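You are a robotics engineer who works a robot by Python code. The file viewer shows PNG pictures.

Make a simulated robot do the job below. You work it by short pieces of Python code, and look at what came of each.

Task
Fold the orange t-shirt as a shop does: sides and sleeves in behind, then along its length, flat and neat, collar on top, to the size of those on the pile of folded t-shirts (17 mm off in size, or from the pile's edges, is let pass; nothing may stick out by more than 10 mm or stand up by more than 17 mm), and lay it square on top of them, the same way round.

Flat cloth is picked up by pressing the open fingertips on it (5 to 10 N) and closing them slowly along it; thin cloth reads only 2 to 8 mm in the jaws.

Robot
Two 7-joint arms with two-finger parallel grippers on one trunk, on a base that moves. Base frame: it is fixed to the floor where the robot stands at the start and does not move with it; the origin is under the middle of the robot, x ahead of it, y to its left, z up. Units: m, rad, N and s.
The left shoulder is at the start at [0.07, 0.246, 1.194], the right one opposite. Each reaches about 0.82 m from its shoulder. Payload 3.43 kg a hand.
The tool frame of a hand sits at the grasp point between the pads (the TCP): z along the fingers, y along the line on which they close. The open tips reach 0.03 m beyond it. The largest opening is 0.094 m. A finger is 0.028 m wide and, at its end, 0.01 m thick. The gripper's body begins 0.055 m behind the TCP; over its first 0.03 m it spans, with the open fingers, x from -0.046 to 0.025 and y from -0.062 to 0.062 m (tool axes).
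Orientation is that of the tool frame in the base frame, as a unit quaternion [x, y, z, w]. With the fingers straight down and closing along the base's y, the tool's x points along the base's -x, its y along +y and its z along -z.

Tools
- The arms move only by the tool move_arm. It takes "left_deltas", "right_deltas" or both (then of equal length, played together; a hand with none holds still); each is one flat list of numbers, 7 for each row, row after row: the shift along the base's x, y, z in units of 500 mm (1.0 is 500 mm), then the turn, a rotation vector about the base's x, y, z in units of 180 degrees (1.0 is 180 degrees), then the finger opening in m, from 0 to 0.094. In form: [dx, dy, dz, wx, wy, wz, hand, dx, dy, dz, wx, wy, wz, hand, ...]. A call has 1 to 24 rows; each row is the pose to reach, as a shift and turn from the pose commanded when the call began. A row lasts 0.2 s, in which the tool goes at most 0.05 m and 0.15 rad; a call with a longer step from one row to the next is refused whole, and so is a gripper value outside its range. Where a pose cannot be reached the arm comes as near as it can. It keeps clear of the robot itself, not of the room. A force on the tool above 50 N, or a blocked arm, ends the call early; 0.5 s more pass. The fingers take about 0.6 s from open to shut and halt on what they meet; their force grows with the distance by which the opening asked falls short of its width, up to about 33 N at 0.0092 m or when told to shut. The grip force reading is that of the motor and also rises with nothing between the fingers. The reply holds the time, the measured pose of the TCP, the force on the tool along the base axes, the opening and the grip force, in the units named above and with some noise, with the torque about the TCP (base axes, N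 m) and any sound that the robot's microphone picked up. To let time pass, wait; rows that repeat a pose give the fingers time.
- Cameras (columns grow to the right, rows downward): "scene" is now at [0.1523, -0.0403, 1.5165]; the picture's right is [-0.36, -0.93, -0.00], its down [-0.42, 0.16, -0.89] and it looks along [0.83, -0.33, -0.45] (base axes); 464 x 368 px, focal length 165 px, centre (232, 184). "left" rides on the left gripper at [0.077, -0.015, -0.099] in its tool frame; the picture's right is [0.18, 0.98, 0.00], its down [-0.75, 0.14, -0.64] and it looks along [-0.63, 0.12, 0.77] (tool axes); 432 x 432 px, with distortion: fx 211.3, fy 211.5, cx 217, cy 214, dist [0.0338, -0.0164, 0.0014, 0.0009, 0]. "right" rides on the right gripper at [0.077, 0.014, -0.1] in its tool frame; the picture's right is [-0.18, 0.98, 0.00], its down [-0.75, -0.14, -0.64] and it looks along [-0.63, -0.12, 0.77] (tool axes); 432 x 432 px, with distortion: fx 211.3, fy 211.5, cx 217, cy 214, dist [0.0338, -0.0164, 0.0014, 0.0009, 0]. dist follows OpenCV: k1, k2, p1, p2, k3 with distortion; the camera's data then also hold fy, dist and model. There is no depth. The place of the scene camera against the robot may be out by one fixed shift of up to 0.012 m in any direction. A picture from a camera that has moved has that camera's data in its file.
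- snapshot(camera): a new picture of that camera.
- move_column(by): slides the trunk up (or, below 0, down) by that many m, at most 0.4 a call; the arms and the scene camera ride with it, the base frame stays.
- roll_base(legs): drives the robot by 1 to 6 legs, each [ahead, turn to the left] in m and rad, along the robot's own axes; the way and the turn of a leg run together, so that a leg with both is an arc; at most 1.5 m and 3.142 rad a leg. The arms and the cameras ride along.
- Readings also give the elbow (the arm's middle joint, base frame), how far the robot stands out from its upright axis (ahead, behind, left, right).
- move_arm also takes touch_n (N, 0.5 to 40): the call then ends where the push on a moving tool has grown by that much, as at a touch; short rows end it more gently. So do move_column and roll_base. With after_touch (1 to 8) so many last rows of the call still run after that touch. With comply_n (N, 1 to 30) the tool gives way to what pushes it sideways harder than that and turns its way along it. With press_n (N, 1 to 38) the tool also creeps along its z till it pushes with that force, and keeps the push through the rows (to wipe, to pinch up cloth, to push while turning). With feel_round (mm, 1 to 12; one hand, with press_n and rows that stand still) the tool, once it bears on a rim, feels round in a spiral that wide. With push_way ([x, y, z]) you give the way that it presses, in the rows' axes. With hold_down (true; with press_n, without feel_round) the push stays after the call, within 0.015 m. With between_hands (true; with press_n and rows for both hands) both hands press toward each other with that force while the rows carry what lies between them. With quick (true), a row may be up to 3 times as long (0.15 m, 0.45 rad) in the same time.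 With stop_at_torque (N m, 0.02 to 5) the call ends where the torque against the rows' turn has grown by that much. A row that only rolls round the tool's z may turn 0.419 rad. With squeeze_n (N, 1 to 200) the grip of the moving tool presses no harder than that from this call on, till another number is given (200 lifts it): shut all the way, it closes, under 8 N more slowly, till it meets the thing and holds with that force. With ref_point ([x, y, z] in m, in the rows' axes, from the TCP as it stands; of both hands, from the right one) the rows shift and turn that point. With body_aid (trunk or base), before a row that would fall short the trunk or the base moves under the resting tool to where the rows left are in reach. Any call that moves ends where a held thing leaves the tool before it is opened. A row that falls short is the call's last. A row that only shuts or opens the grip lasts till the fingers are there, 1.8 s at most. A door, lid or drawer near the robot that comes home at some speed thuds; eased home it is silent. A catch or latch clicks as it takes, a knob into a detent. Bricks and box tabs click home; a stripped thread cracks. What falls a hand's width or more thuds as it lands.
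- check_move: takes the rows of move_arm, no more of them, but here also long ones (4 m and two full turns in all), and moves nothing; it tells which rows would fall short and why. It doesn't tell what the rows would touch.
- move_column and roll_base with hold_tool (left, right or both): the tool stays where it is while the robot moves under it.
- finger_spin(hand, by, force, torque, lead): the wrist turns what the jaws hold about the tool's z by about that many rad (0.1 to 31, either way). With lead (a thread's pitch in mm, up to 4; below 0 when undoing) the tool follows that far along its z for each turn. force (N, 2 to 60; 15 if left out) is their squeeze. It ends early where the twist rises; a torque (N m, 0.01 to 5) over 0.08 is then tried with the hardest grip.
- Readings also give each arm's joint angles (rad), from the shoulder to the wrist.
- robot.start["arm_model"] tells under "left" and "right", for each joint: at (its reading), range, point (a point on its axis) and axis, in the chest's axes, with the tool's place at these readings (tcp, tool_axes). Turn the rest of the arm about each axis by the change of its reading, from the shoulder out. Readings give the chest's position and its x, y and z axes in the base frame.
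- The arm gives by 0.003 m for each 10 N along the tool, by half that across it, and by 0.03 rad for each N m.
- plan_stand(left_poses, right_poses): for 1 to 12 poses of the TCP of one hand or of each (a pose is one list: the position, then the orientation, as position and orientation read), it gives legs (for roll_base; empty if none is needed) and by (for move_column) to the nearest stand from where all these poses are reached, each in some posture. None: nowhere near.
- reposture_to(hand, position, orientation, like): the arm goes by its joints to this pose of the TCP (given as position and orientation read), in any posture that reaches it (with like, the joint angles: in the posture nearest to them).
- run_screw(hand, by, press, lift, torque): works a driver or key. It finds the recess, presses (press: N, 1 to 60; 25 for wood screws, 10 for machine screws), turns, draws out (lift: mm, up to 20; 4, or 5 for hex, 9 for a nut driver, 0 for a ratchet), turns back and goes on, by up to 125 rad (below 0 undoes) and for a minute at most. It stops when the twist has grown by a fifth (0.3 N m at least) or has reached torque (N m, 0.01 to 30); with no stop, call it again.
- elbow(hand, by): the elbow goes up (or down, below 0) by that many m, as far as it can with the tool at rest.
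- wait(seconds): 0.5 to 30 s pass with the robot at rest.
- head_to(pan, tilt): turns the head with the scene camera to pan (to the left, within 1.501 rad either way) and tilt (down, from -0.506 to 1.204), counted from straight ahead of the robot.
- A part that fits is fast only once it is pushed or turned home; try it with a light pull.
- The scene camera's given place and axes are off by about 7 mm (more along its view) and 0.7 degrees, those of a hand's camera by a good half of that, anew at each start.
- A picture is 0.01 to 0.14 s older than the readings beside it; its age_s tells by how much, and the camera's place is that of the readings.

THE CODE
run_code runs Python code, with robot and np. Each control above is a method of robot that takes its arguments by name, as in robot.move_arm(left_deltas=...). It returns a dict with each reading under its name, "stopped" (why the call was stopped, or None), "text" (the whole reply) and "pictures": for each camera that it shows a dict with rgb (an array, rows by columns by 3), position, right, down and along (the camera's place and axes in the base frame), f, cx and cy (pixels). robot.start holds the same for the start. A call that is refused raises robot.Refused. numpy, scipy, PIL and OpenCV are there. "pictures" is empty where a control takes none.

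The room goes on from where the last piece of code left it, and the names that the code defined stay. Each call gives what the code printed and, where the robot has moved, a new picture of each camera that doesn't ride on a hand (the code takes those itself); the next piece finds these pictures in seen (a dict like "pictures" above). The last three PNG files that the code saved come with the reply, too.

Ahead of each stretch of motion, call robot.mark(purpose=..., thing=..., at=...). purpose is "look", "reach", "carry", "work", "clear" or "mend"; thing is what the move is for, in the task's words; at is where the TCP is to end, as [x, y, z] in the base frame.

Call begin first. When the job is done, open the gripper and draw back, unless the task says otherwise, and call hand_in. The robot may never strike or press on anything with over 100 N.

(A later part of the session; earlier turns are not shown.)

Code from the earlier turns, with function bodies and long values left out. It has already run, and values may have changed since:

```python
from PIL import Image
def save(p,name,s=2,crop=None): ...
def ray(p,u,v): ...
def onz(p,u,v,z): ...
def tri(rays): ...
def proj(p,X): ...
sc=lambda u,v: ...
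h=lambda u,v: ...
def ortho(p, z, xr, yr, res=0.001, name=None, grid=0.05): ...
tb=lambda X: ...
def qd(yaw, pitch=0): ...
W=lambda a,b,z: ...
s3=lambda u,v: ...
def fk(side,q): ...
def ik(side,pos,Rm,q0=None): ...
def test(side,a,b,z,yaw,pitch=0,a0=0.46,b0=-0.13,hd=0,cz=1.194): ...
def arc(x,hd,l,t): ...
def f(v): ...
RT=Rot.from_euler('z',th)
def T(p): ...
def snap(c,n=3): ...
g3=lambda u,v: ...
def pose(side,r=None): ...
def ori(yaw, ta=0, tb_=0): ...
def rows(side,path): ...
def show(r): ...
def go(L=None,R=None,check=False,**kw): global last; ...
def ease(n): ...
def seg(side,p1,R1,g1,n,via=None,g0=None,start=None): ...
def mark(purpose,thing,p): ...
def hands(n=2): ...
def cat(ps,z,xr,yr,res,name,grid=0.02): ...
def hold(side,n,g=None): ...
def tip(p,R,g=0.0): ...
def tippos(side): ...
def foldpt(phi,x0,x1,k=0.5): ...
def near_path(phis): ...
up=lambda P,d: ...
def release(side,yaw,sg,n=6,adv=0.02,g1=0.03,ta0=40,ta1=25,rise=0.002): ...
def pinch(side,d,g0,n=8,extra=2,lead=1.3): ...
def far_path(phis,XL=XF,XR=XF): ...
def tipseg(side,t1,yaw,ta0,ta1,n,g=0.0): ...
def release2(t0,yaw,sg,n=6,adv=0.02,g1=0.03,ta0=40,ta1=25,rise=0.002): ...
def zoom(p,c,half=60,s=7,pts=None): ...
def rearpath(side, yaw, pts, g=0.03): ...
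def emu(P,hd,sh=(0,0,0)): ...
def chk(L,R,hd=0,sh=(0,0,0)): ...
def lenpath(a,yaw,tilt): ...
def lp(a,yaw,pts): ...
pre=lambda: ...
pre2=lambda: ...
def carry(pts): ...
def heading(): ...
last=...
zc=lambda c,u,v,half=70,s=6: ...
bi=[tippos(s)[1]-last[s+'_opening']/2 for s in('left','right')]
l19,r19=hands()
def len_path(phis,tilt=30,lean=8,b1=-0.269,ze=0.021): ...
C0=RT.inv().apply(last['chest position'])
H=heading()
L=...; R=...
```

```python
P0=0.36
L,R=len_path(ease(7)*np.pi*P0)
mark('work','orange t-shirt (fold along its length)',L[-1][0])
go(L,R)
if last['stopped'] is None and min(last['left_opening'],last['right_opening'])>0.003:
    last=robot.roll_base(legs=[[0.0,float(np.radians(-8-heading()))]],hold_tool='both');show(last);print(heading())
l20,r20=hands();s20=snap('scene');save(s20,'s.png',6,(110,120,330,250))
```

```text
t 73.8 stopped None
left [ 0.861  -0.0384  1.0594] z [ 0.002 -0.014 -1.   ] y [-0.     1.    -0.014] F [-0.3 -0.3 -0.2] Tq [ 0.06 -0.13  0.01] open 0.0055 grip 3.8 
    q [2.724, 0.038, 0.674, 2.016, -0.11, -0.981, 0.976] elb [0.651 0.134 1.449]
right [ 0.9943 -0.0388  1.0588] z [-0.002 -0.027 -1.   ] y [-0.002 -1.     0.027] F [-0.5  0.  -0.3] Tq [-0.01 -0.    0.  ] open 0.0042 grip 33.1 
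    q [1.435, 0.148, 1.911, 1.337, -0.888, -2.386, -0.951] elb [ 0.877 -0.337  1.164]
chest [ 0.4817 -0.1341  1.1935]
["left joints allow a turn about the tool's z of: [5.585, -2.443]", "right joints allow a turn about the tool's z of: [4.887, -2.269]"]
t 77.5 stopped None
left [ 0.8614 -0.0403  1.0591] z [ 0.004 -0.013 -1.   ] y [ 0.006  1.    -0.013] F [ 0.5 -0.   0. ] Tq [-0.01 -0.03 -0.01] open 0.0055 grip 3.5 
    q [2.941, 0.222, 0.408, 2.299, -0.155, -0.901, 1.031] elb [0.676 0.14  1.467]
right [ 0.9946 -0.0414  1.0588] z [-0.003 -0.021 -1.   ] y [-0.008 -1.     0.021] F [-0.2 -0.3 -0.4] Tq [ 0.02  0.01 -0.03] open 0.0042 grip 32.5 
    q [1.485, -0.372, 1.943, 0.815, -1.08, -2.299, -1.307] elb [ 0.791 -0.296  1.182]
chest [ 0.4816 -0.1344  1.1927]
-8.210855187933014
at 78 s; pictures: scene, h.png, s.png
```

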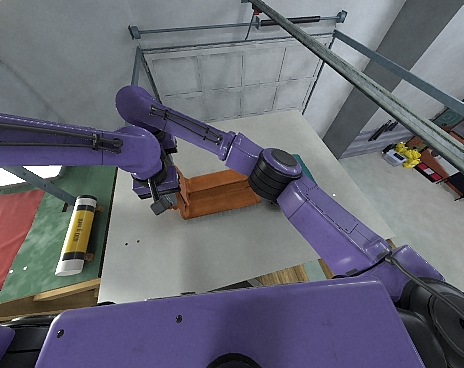

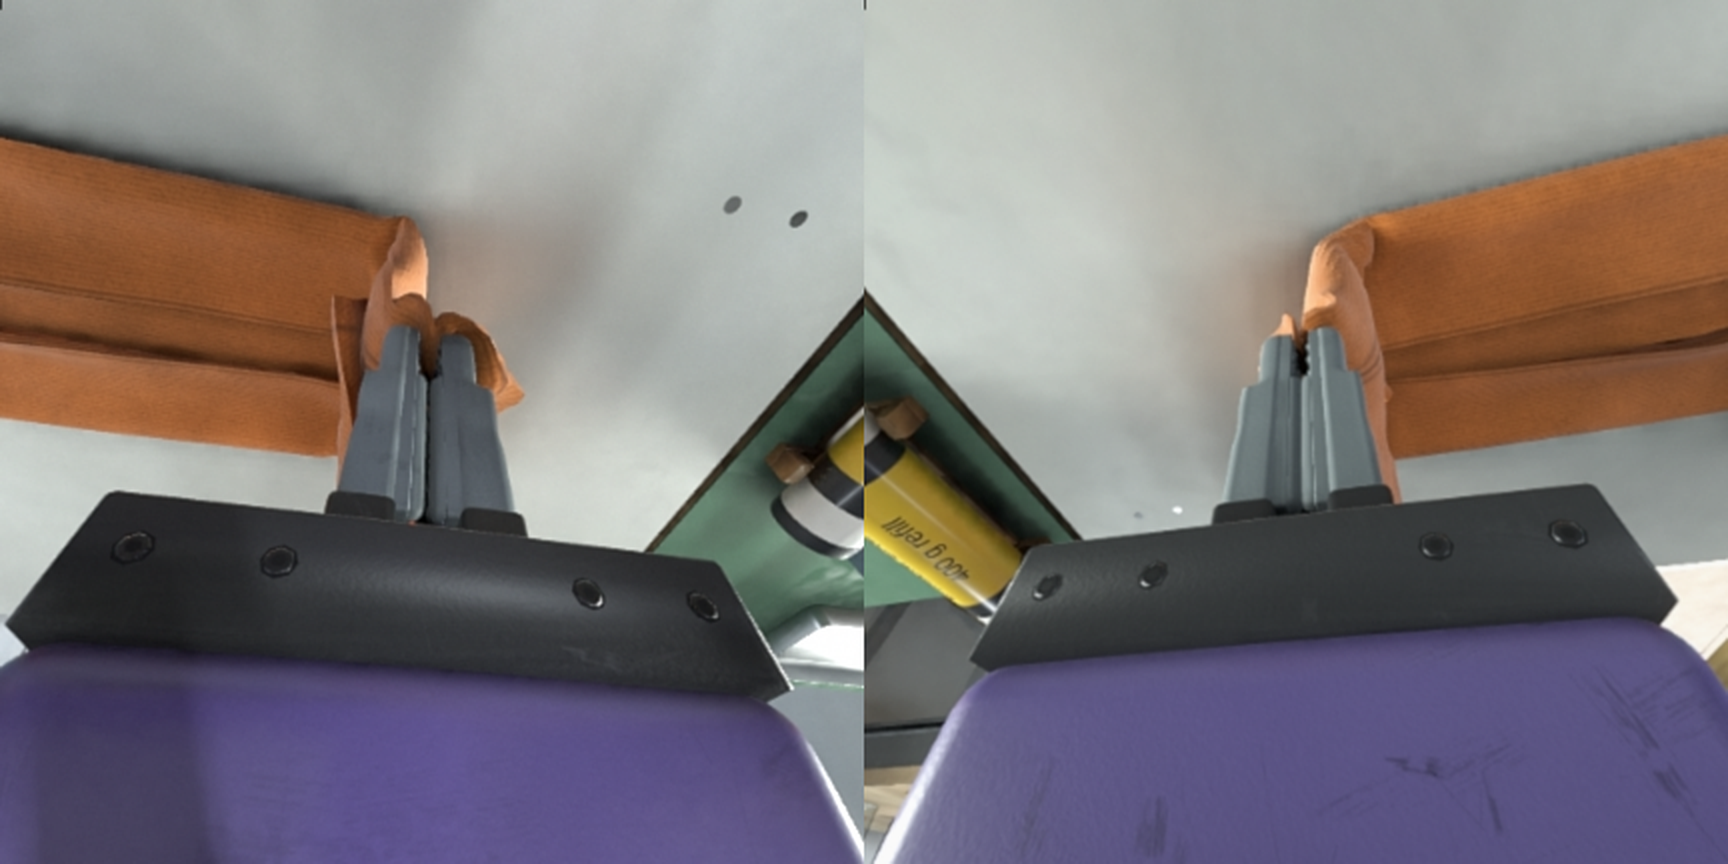

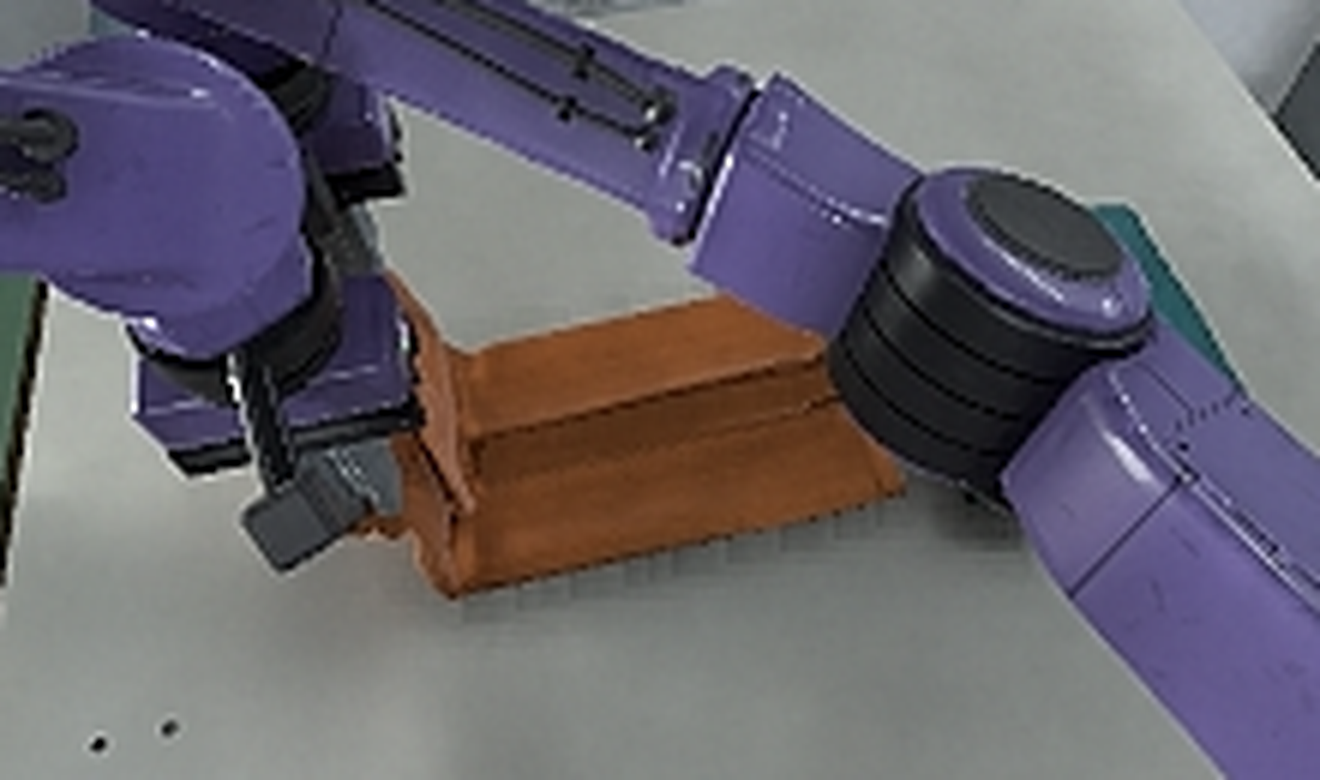

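```python
Image.fromarray(np.hstack([zoom(l20,(216,170),70,6),zoom(r20,(216,170),70,6)])).save('z.png')
ortho(s20,0.926,(0.78,1.1),(-0.36,0.16),0.0005,'o1.png',0.02);
cat([l20,r20],0.928,(0.80,1.06),(-0.36,0.0),0.0005,'o2.png')
```

```text
at 78 s; pictures: o1.png, t.png, o2.png
```

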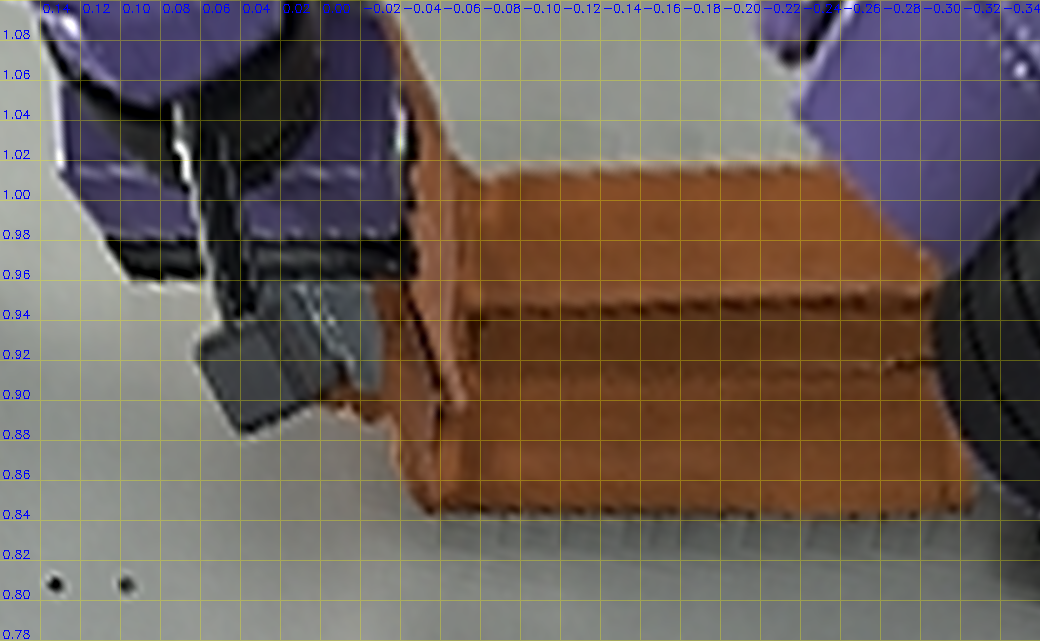

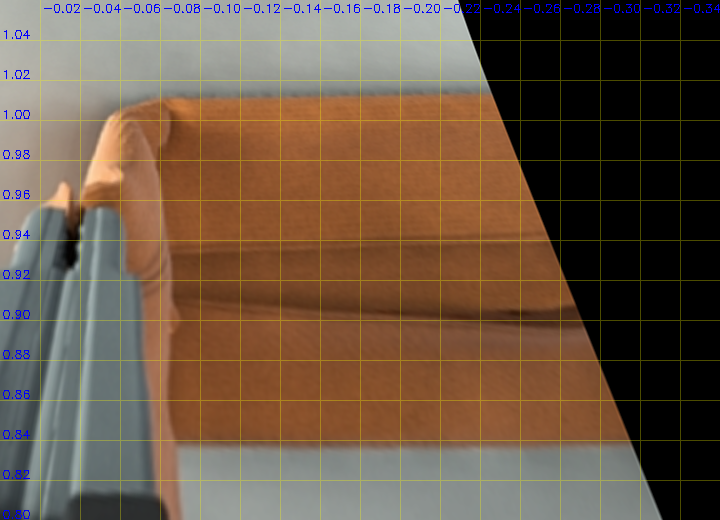

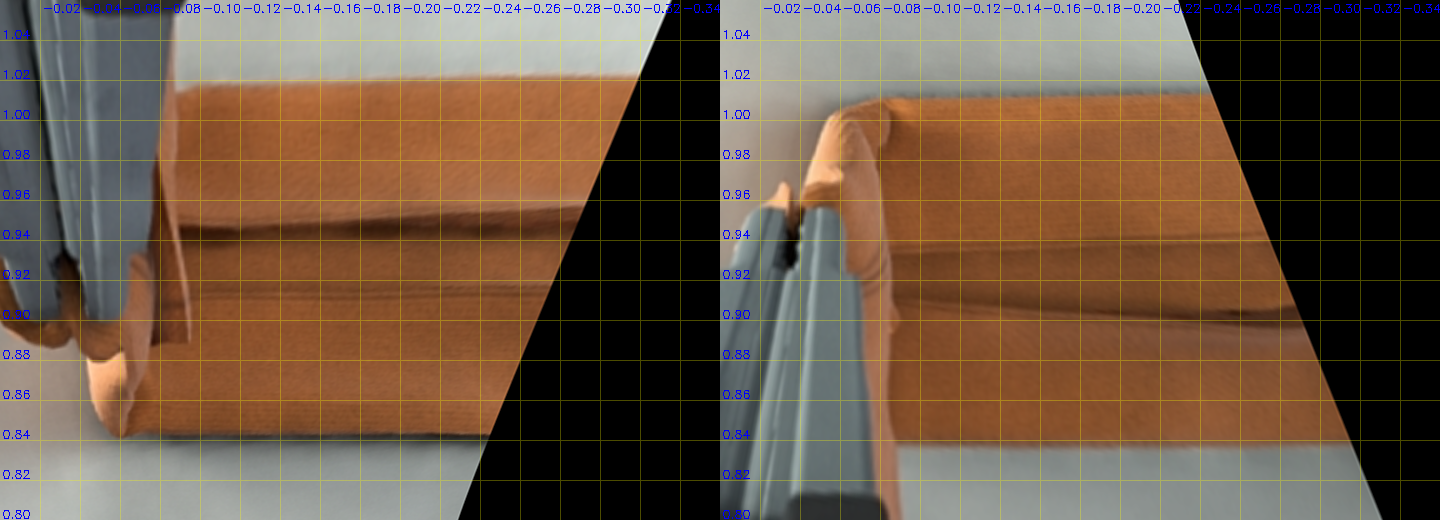

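```python
s=np.arange(1,12)/11;s=0.6*s+0.4*(3*s*s-2*s**3)
L,R=len_path(np.pi*(P0+(1-P0)*s),35,12)
c=go(L,R,check=True)
if 'every row' in c['text']:
    mark('work','orange t-shirt (fold along its length)',L[-1][0])
    go(L,R)
l21,r21=hands();s21=snap('scene');ortho(s21,0.934,(0.78,1.1),(-0.4,0.0),0.0005,'o1.png',0.02);
```

```text
every row is in reach
t 82.4 stopped None
left [ 0.8538 -0.2857  0.9676] z [ 0.207  0.56  -0.802] y [-0.001  0.82   0.572] F [0.2 0.2 2.4] Tq [-0.2  0.1 -0.1] open 0.0036 grip 32.8 
    q [1.74, -0.398, 1.201, 1.216, -0.545, -2.342, 2.482] elb [ 0.819 -0.073  1.224]
right [ 0.9932 -0.2859  0.9682] z [-0.001  0.574 -0.819] y [ 0.001 -0.819 -0.574] F [-0.2  0.6  2.3] Tq [-0.17  0.06  0.11] open 0.004 grip 33.0 
    q [1.012, 0.635, 2.131, 1.58, -1.025, -1.665, -2.005] elb [ 0.711 -0.569  1.074]
chest [ 0.4816 -0.1344  1.1918]
["left joints allow a turn about the tool's z of: [5.76, 0.0]", "right joints allow a turn about the tool's z of: [6.283, -1.047]"]
at 85 s; pictures: scene, h.png, o1.png
```

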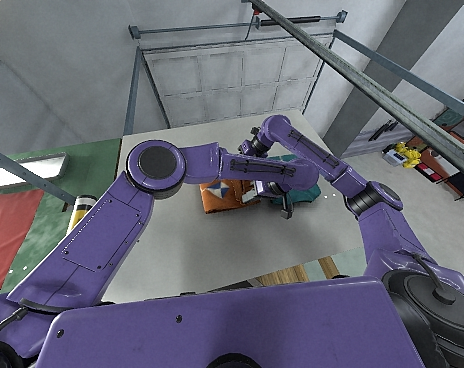

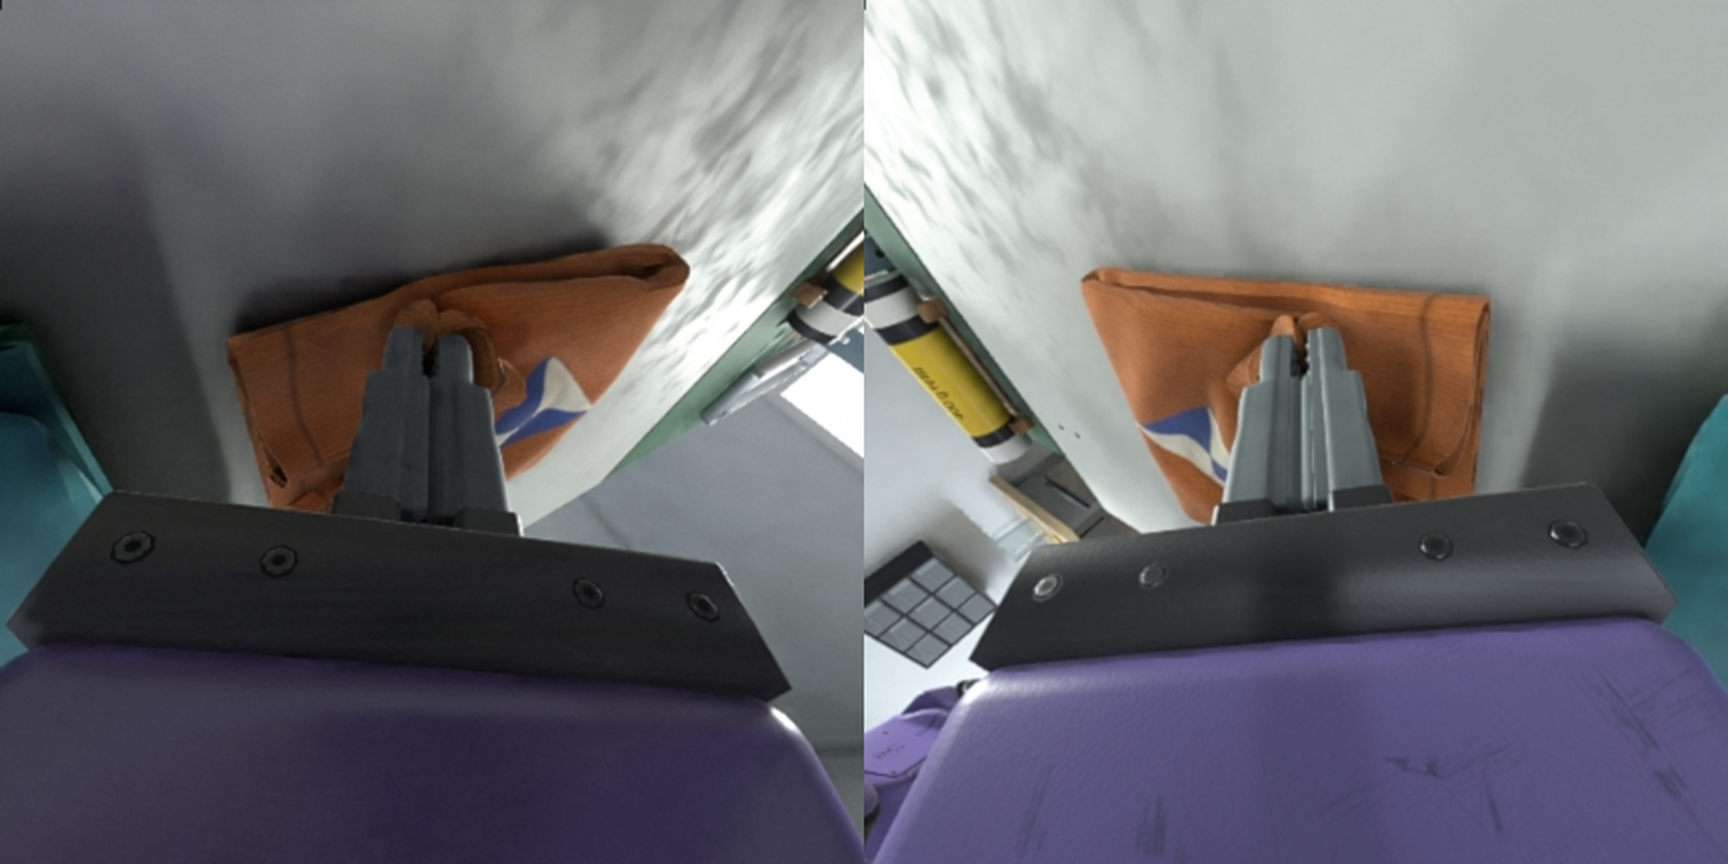

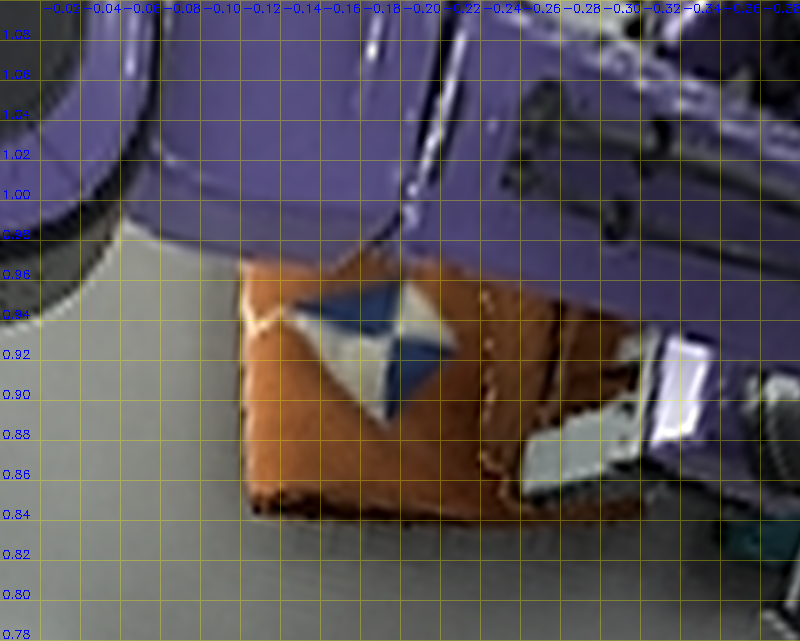

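```python
def ona(p,u,v,a):
    o,d=ray(p,u,v);return o+d*(a-o[0])/d[0]
print('fold near',ona(l21,*h(690,268),0.846),onz(l21,*h(690,268),0.934),'hem near',onz(l21,*h(228,341),0.925))
print('fold far',ona(r21,*h(1083-864,280),1.008),onz(r21,*h(1083-864,280),0.934),'hem far',onz(r21,*h(1488-864,297),0.925))
print(tippos('left'),tippos('right'))
Image.fromarray(np.vstack([np.array(Image.fromarray(l21['rgb']).crop((100,105,360,225)).resize((1560,720),Image.BICUBIC)),np.array(Image.fromarray(r21['rgb']).crop((80,115,340,235)).resize((1560,720),Image.BICUBIC))])).save('z.png')
```

```text
fold near [ 0.846  -0.1291  0.9457] [ 0.859  -0.0976  0.934 ] hem near [ 0.8449 -0.3296  0.925 ]
fold far [ 1.008  -0.1233  0.9315] [ 1.0094 -0.1286  0.934 ] hem far [ 1.0148 -0.326   0.925 ]
[ 0.86   -0.2689  0.9435] [ 0.9931 -0.2687  0.9436]
at 85 s; pictures: z.png
```

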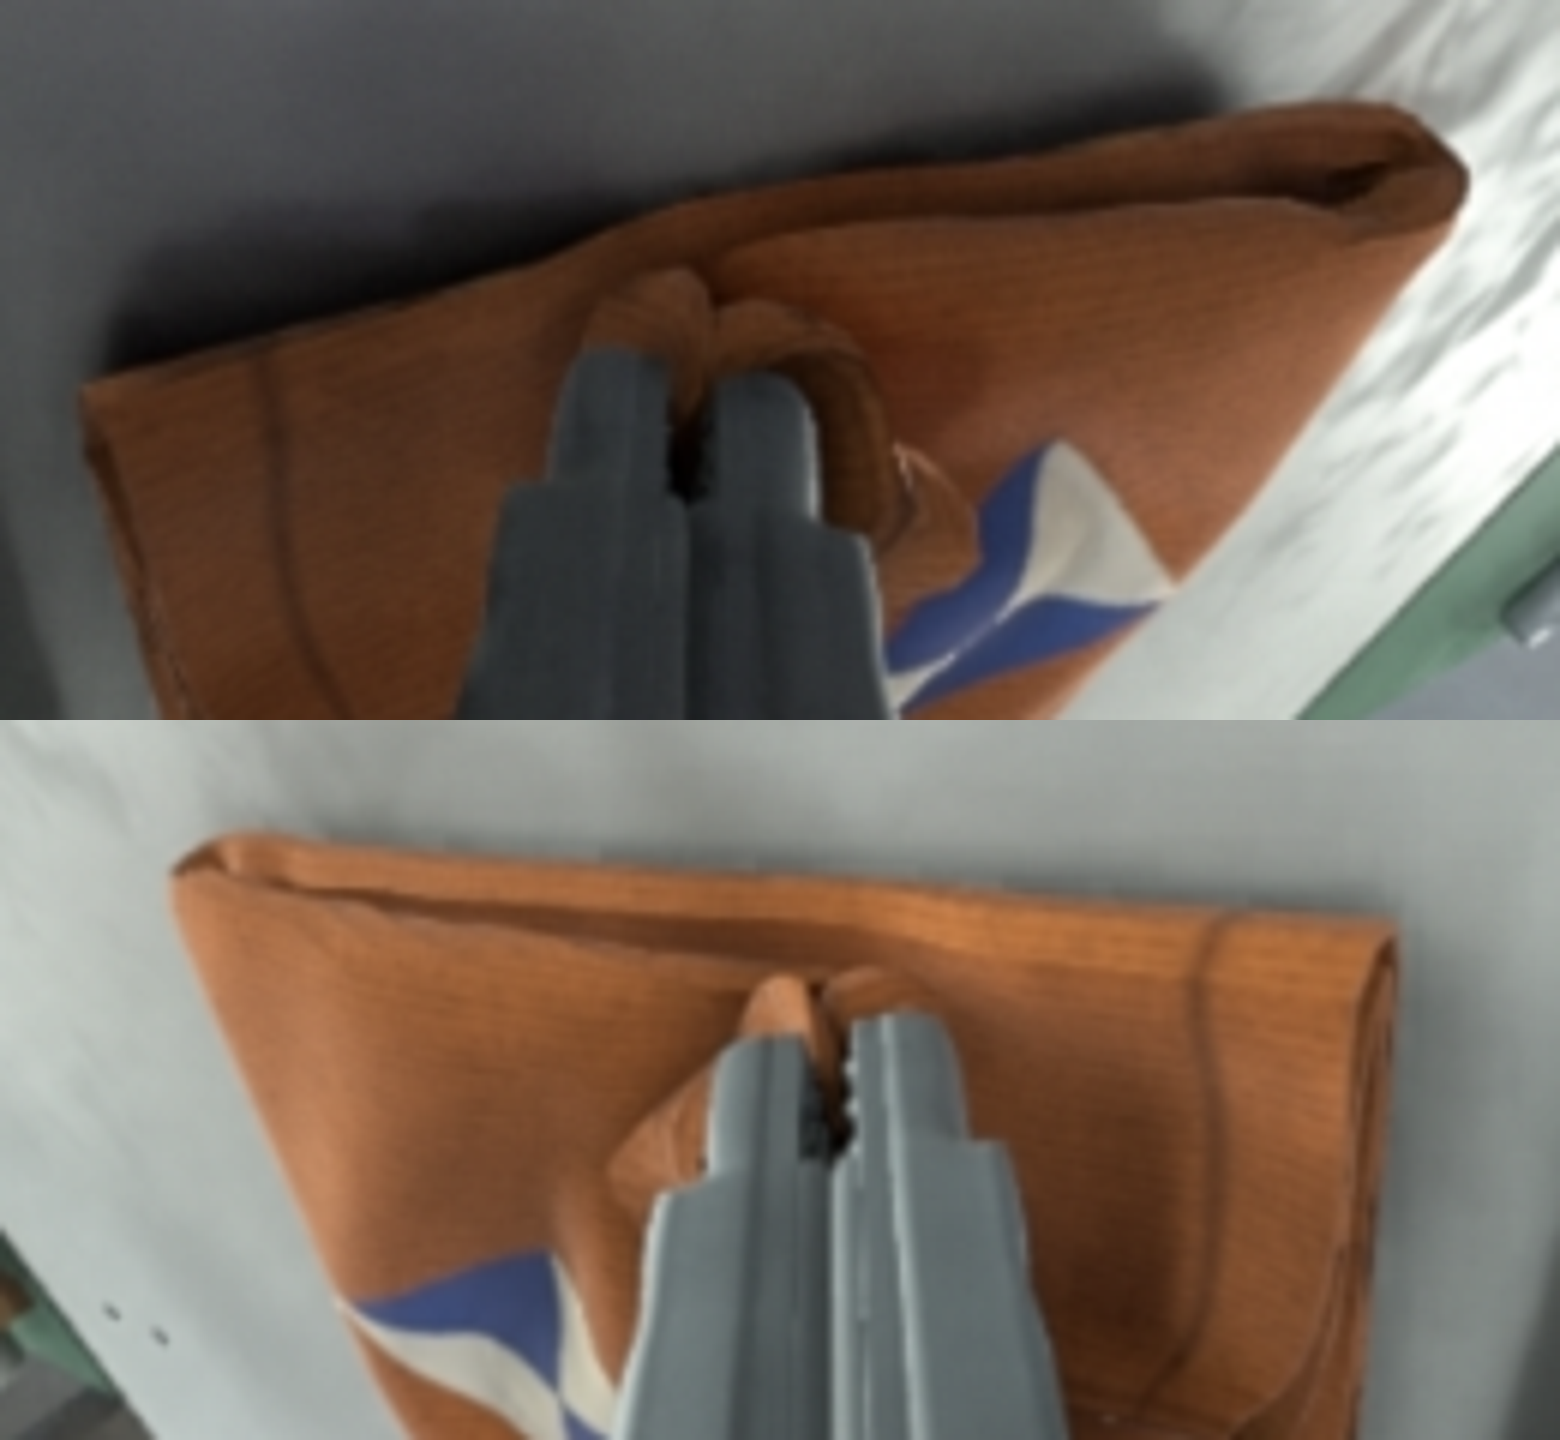

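```python
def rel3(side,yaw,lean0,n=6,adv=0.012,g1=0.03,t0_=35,t1_=20):
    t0=tippos(side);out=[]
    for s in np.arange(1,n+1)/n:
        g=0.004+(g1-0.004)*min(1,s*1.3);t=t0_+(t1_-t0_)*s
        dz=(g/2+0.009)*np.sin(np.radians(t))-0.011*np.sin(np.radians(t0_))+0.001*s
        out.append(tip(t0+np.array([0,-adv*s,dz]),ori(yaw,lean0*(1-0.4*s),t),max(g,0.013)))
    return out
L,R=rel3('left',0,12),rel3('right',180,0)
c=go(L,R,check=True)
if 'every row' in c['text']:
    mark('clear','orange t-shirt (shoulders)',L[-1][0])
    go(L,R)
l22,r22=hands();s22=snap('scene');ortho(s22,0.934,(0.78,1.1),(-0.4,0.0),0.0005,'o1.png',0.02);
```

```text
every row is in reach
t 87.0 stopped None
left [ 0.8565 -0.2914  0.9741] z [ 0.127  0.344 -0.93 ] y [-0.003  0.938  0.347] F [-0.6  0.6  0.6] Tq [-0.12  0.   -0.08] open 0.0296 grip 0.0 
    q [1.679, -0.208, 1.356, 1.381, -0.759, -2.142, 2.428] elb [ 0.846 -0.027  1.216]
right [ 0.9931 -0.2914  0.9745] z [ 0.001  0.34  -0.941] y [ 0.004 -0.941 -0.34 ] F [ 0.2  1.  -0.4] Tq [-0.13  0.03  0.03] open 0.03 grip 0.2 
    q [1.154, 0.593, 2.005, 1.592, -1.084, -1.838, -1.799] elb [ 0.732 -0.56   1.101]
chest [ 0.4816 -0.1348  1.1928]
["left joints allow a turn about the tool's z of: [5.934, -0.873]", "right joints allow a turn about the tool's z of: [6.283, -1.396]"]
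at 87 s; pictures: scene, h.png, o1.png
```

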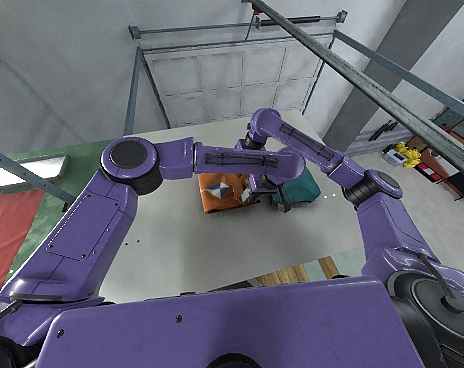

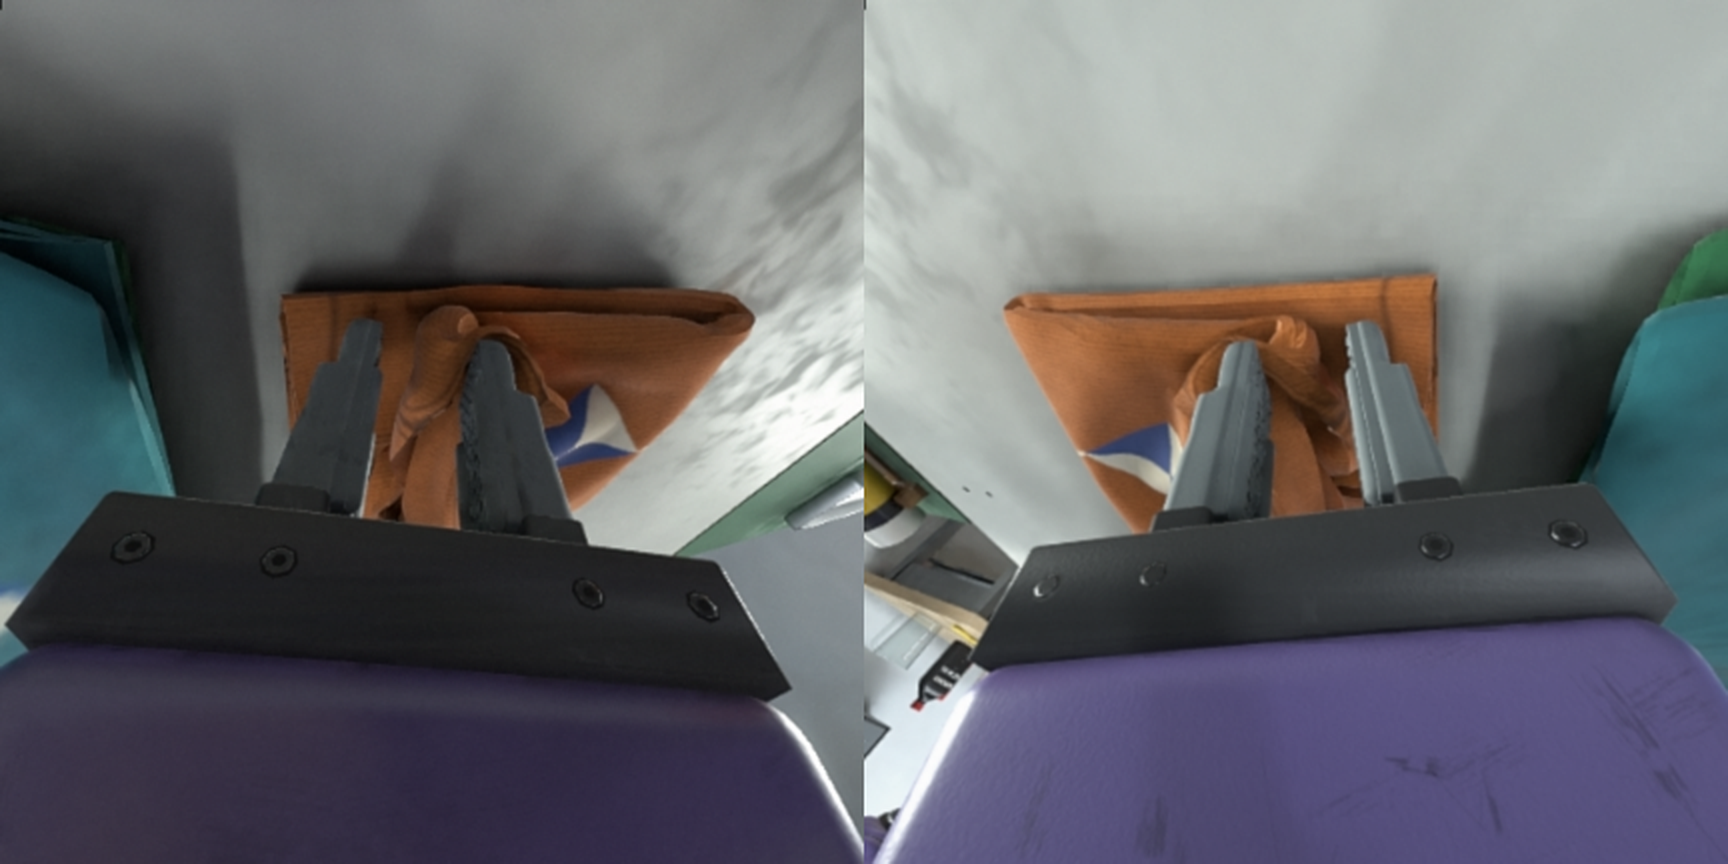

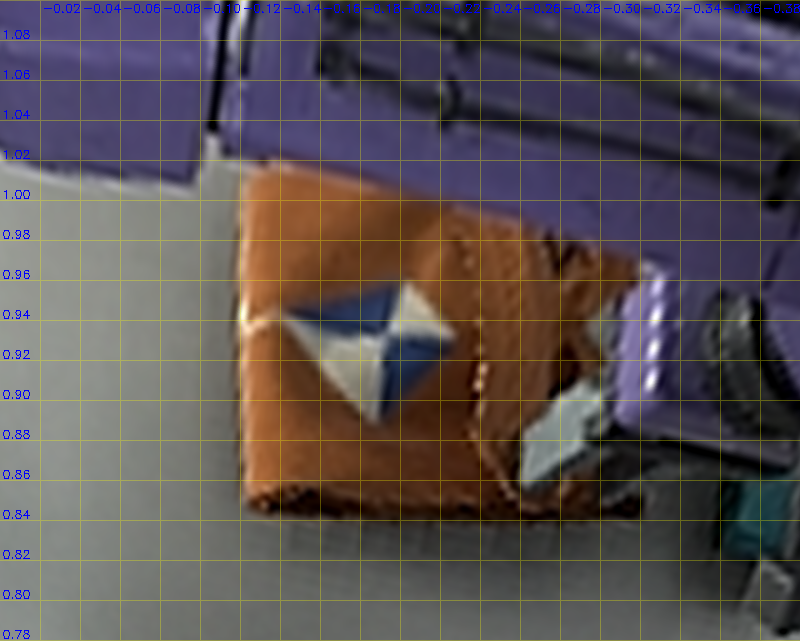

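```python
def via_path(side,yaw,pts):
    return [tip((a,b,z),ori(yaw,le,t),g) for a,b,z,le,t,g in pts]
B_=[(-0.281,0.958,16,0.03),(-0.277,0.972,10,0.028),(-0.262,0.981,5,0.02),(-0.240,0.981,0,0.014),(-0.220,0.973,-4,0.014),(-0.208,0.962,-6,0.014)]
L=via_path('left',0,[(0.860+0.001*i,b,z,8+i*0.5,t,g) for i,(b,z,t,g) in enumerate(B_)])
R=via_path('right',180,[(0.993-0.001*i,b,z,-i*0.6,t,g) for i,(b,z,t,g) in enumerate(B_)])
c=go(L,R,check=True)
if 'every row' in c['text']:
    mark('work','orange t-shirt (stroke the collar end flat)',L[-1][0])
    go(L,R)
l23,r23=hands();s23=snap('scene');ortho(s23,0.934,(0.78,1.1),(-0.4,0.0),0.0005,'o1.png',0.02);
```

```text
every row is in reach
t 88.8 stopped None
left [ 0.8595 -0.2048  0.9914] z [ 0.182 -0.109 -0.977] y [ 0.006  0.994 -0.109] F [ 1.1  0.3 -0.6] Tq [-0.03  0.11  0.01] open 0.0137 grip 0.1 
    q [1.539, 0.414, 1.552, 2.072, -1.25, -1.803, 2.381] elb [0.873 0.149 1.183]
right [ 0.9891 -0.2051  0.9918] z [-0.054 -0.104 -0.993] y [-0.006 -0.995  0.104] F [-0.5 -0.8  0.4] Tq [ 0.12 -0.07 -0.01] open 0.0141 grip 0.1 
    q [1.459, 0.185, 1.681, 1.353, -0.942, -2.18, -1.354] elb [ 0.798 -0.453  1.163]
chest [ 0.4817 -0.1347  1.1921]
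["left joints allow a turn about the tool's z of: [5.76, -0.698]", "right joints allow a turn about the tool's z of: [5.236, -1.92]"]
at 90 s; pictures: scene, h.png, o1.png
```

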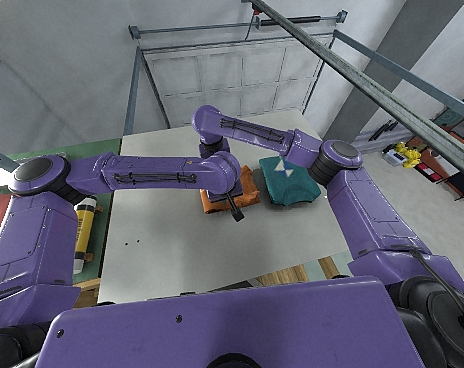

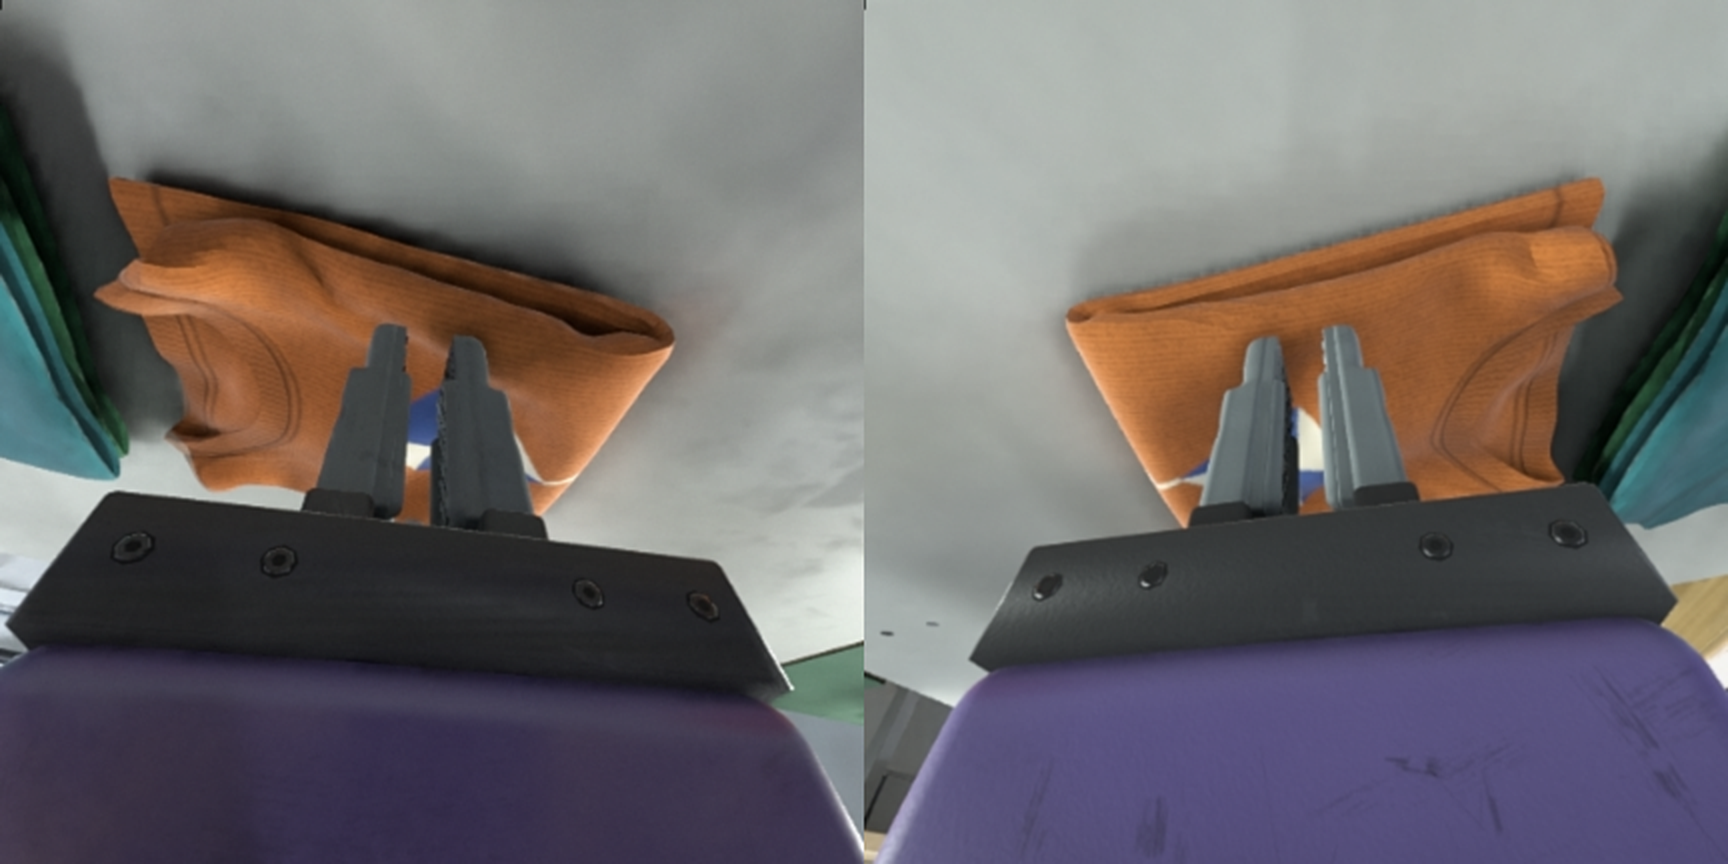

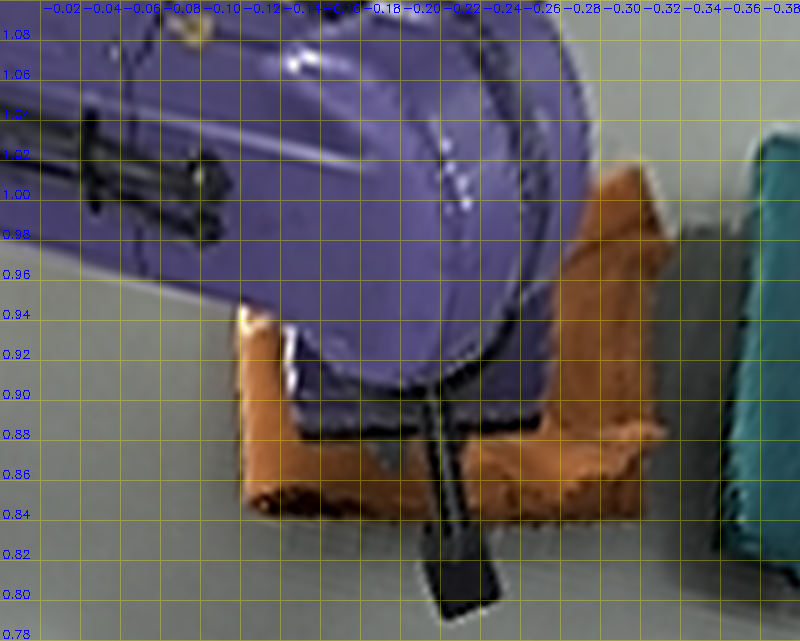

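```python
o23=lambda x,y:np.array([1.1-y*0.0005,-x*0.0005,0.934])
sp=lambda x,y:proj(s23,o23(x,y))[0][0]
for nm,v in {'near neck':[(l23,h(94,294)),(r23,h(1565-864,482)),(s23,sp(668,431))],'far neck':[(l23,h(166,436)),(r23,h(1623-864,297)),(s23,sp(672,243))],'near hem':[(l23,h(110,177)),(s23,sp(646,517))],'near shoulder':[(l23,h(135,260)),(s23,sp(632,452))],'far shoulder':[(l23,h(208,488)),(r23,h(1598-864,235)),(s23,sp(640,170))],'kite tail':[(l23,h(577,480)),(r23,h(1158-864,485)),(s23,sp(243,325))]}.items():
    print(nm,*tri([ray(p,*uv) for p,uv in v]))
print('far hem',onz(r23,*h(1601-864,179),0.925))
cat([l23,r23],0.938,(0.80,1.06),(-0.38,-0.08),0.0004,'o2.png')
Image.fromarray(np.hstack([zoom(l23,(110,150),80,5),zoom(r23,(320,150),80,5)])).save('z.png')
```

```text
near neck [ 0.8744 -0.33    0.9551] [0.002, 0.0013, 0.0028]
far neck [ 0.9724 -0.3367  0.9449] [0.0044, 0.0015, 0.0041]
near hem [ 0.8378 -0.3207  0.9416] [0.0003, 0.0003]
near shoulder [ 0.8597 -0.3107  0.9556] [0.0035, 0.0035]
far shoulder [ 1.0032 -0.3166  0.9527] [0.0052, 0.0031, 0.0027]
kite tail [ 0.9285 -0.1254  0.9473] [0.0008, 0.0035, 0.0029]
far hem [ 1.0127 -0.3291  0.925 ]
at 90 s; pictures: t.png, o2.png, z.png
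```

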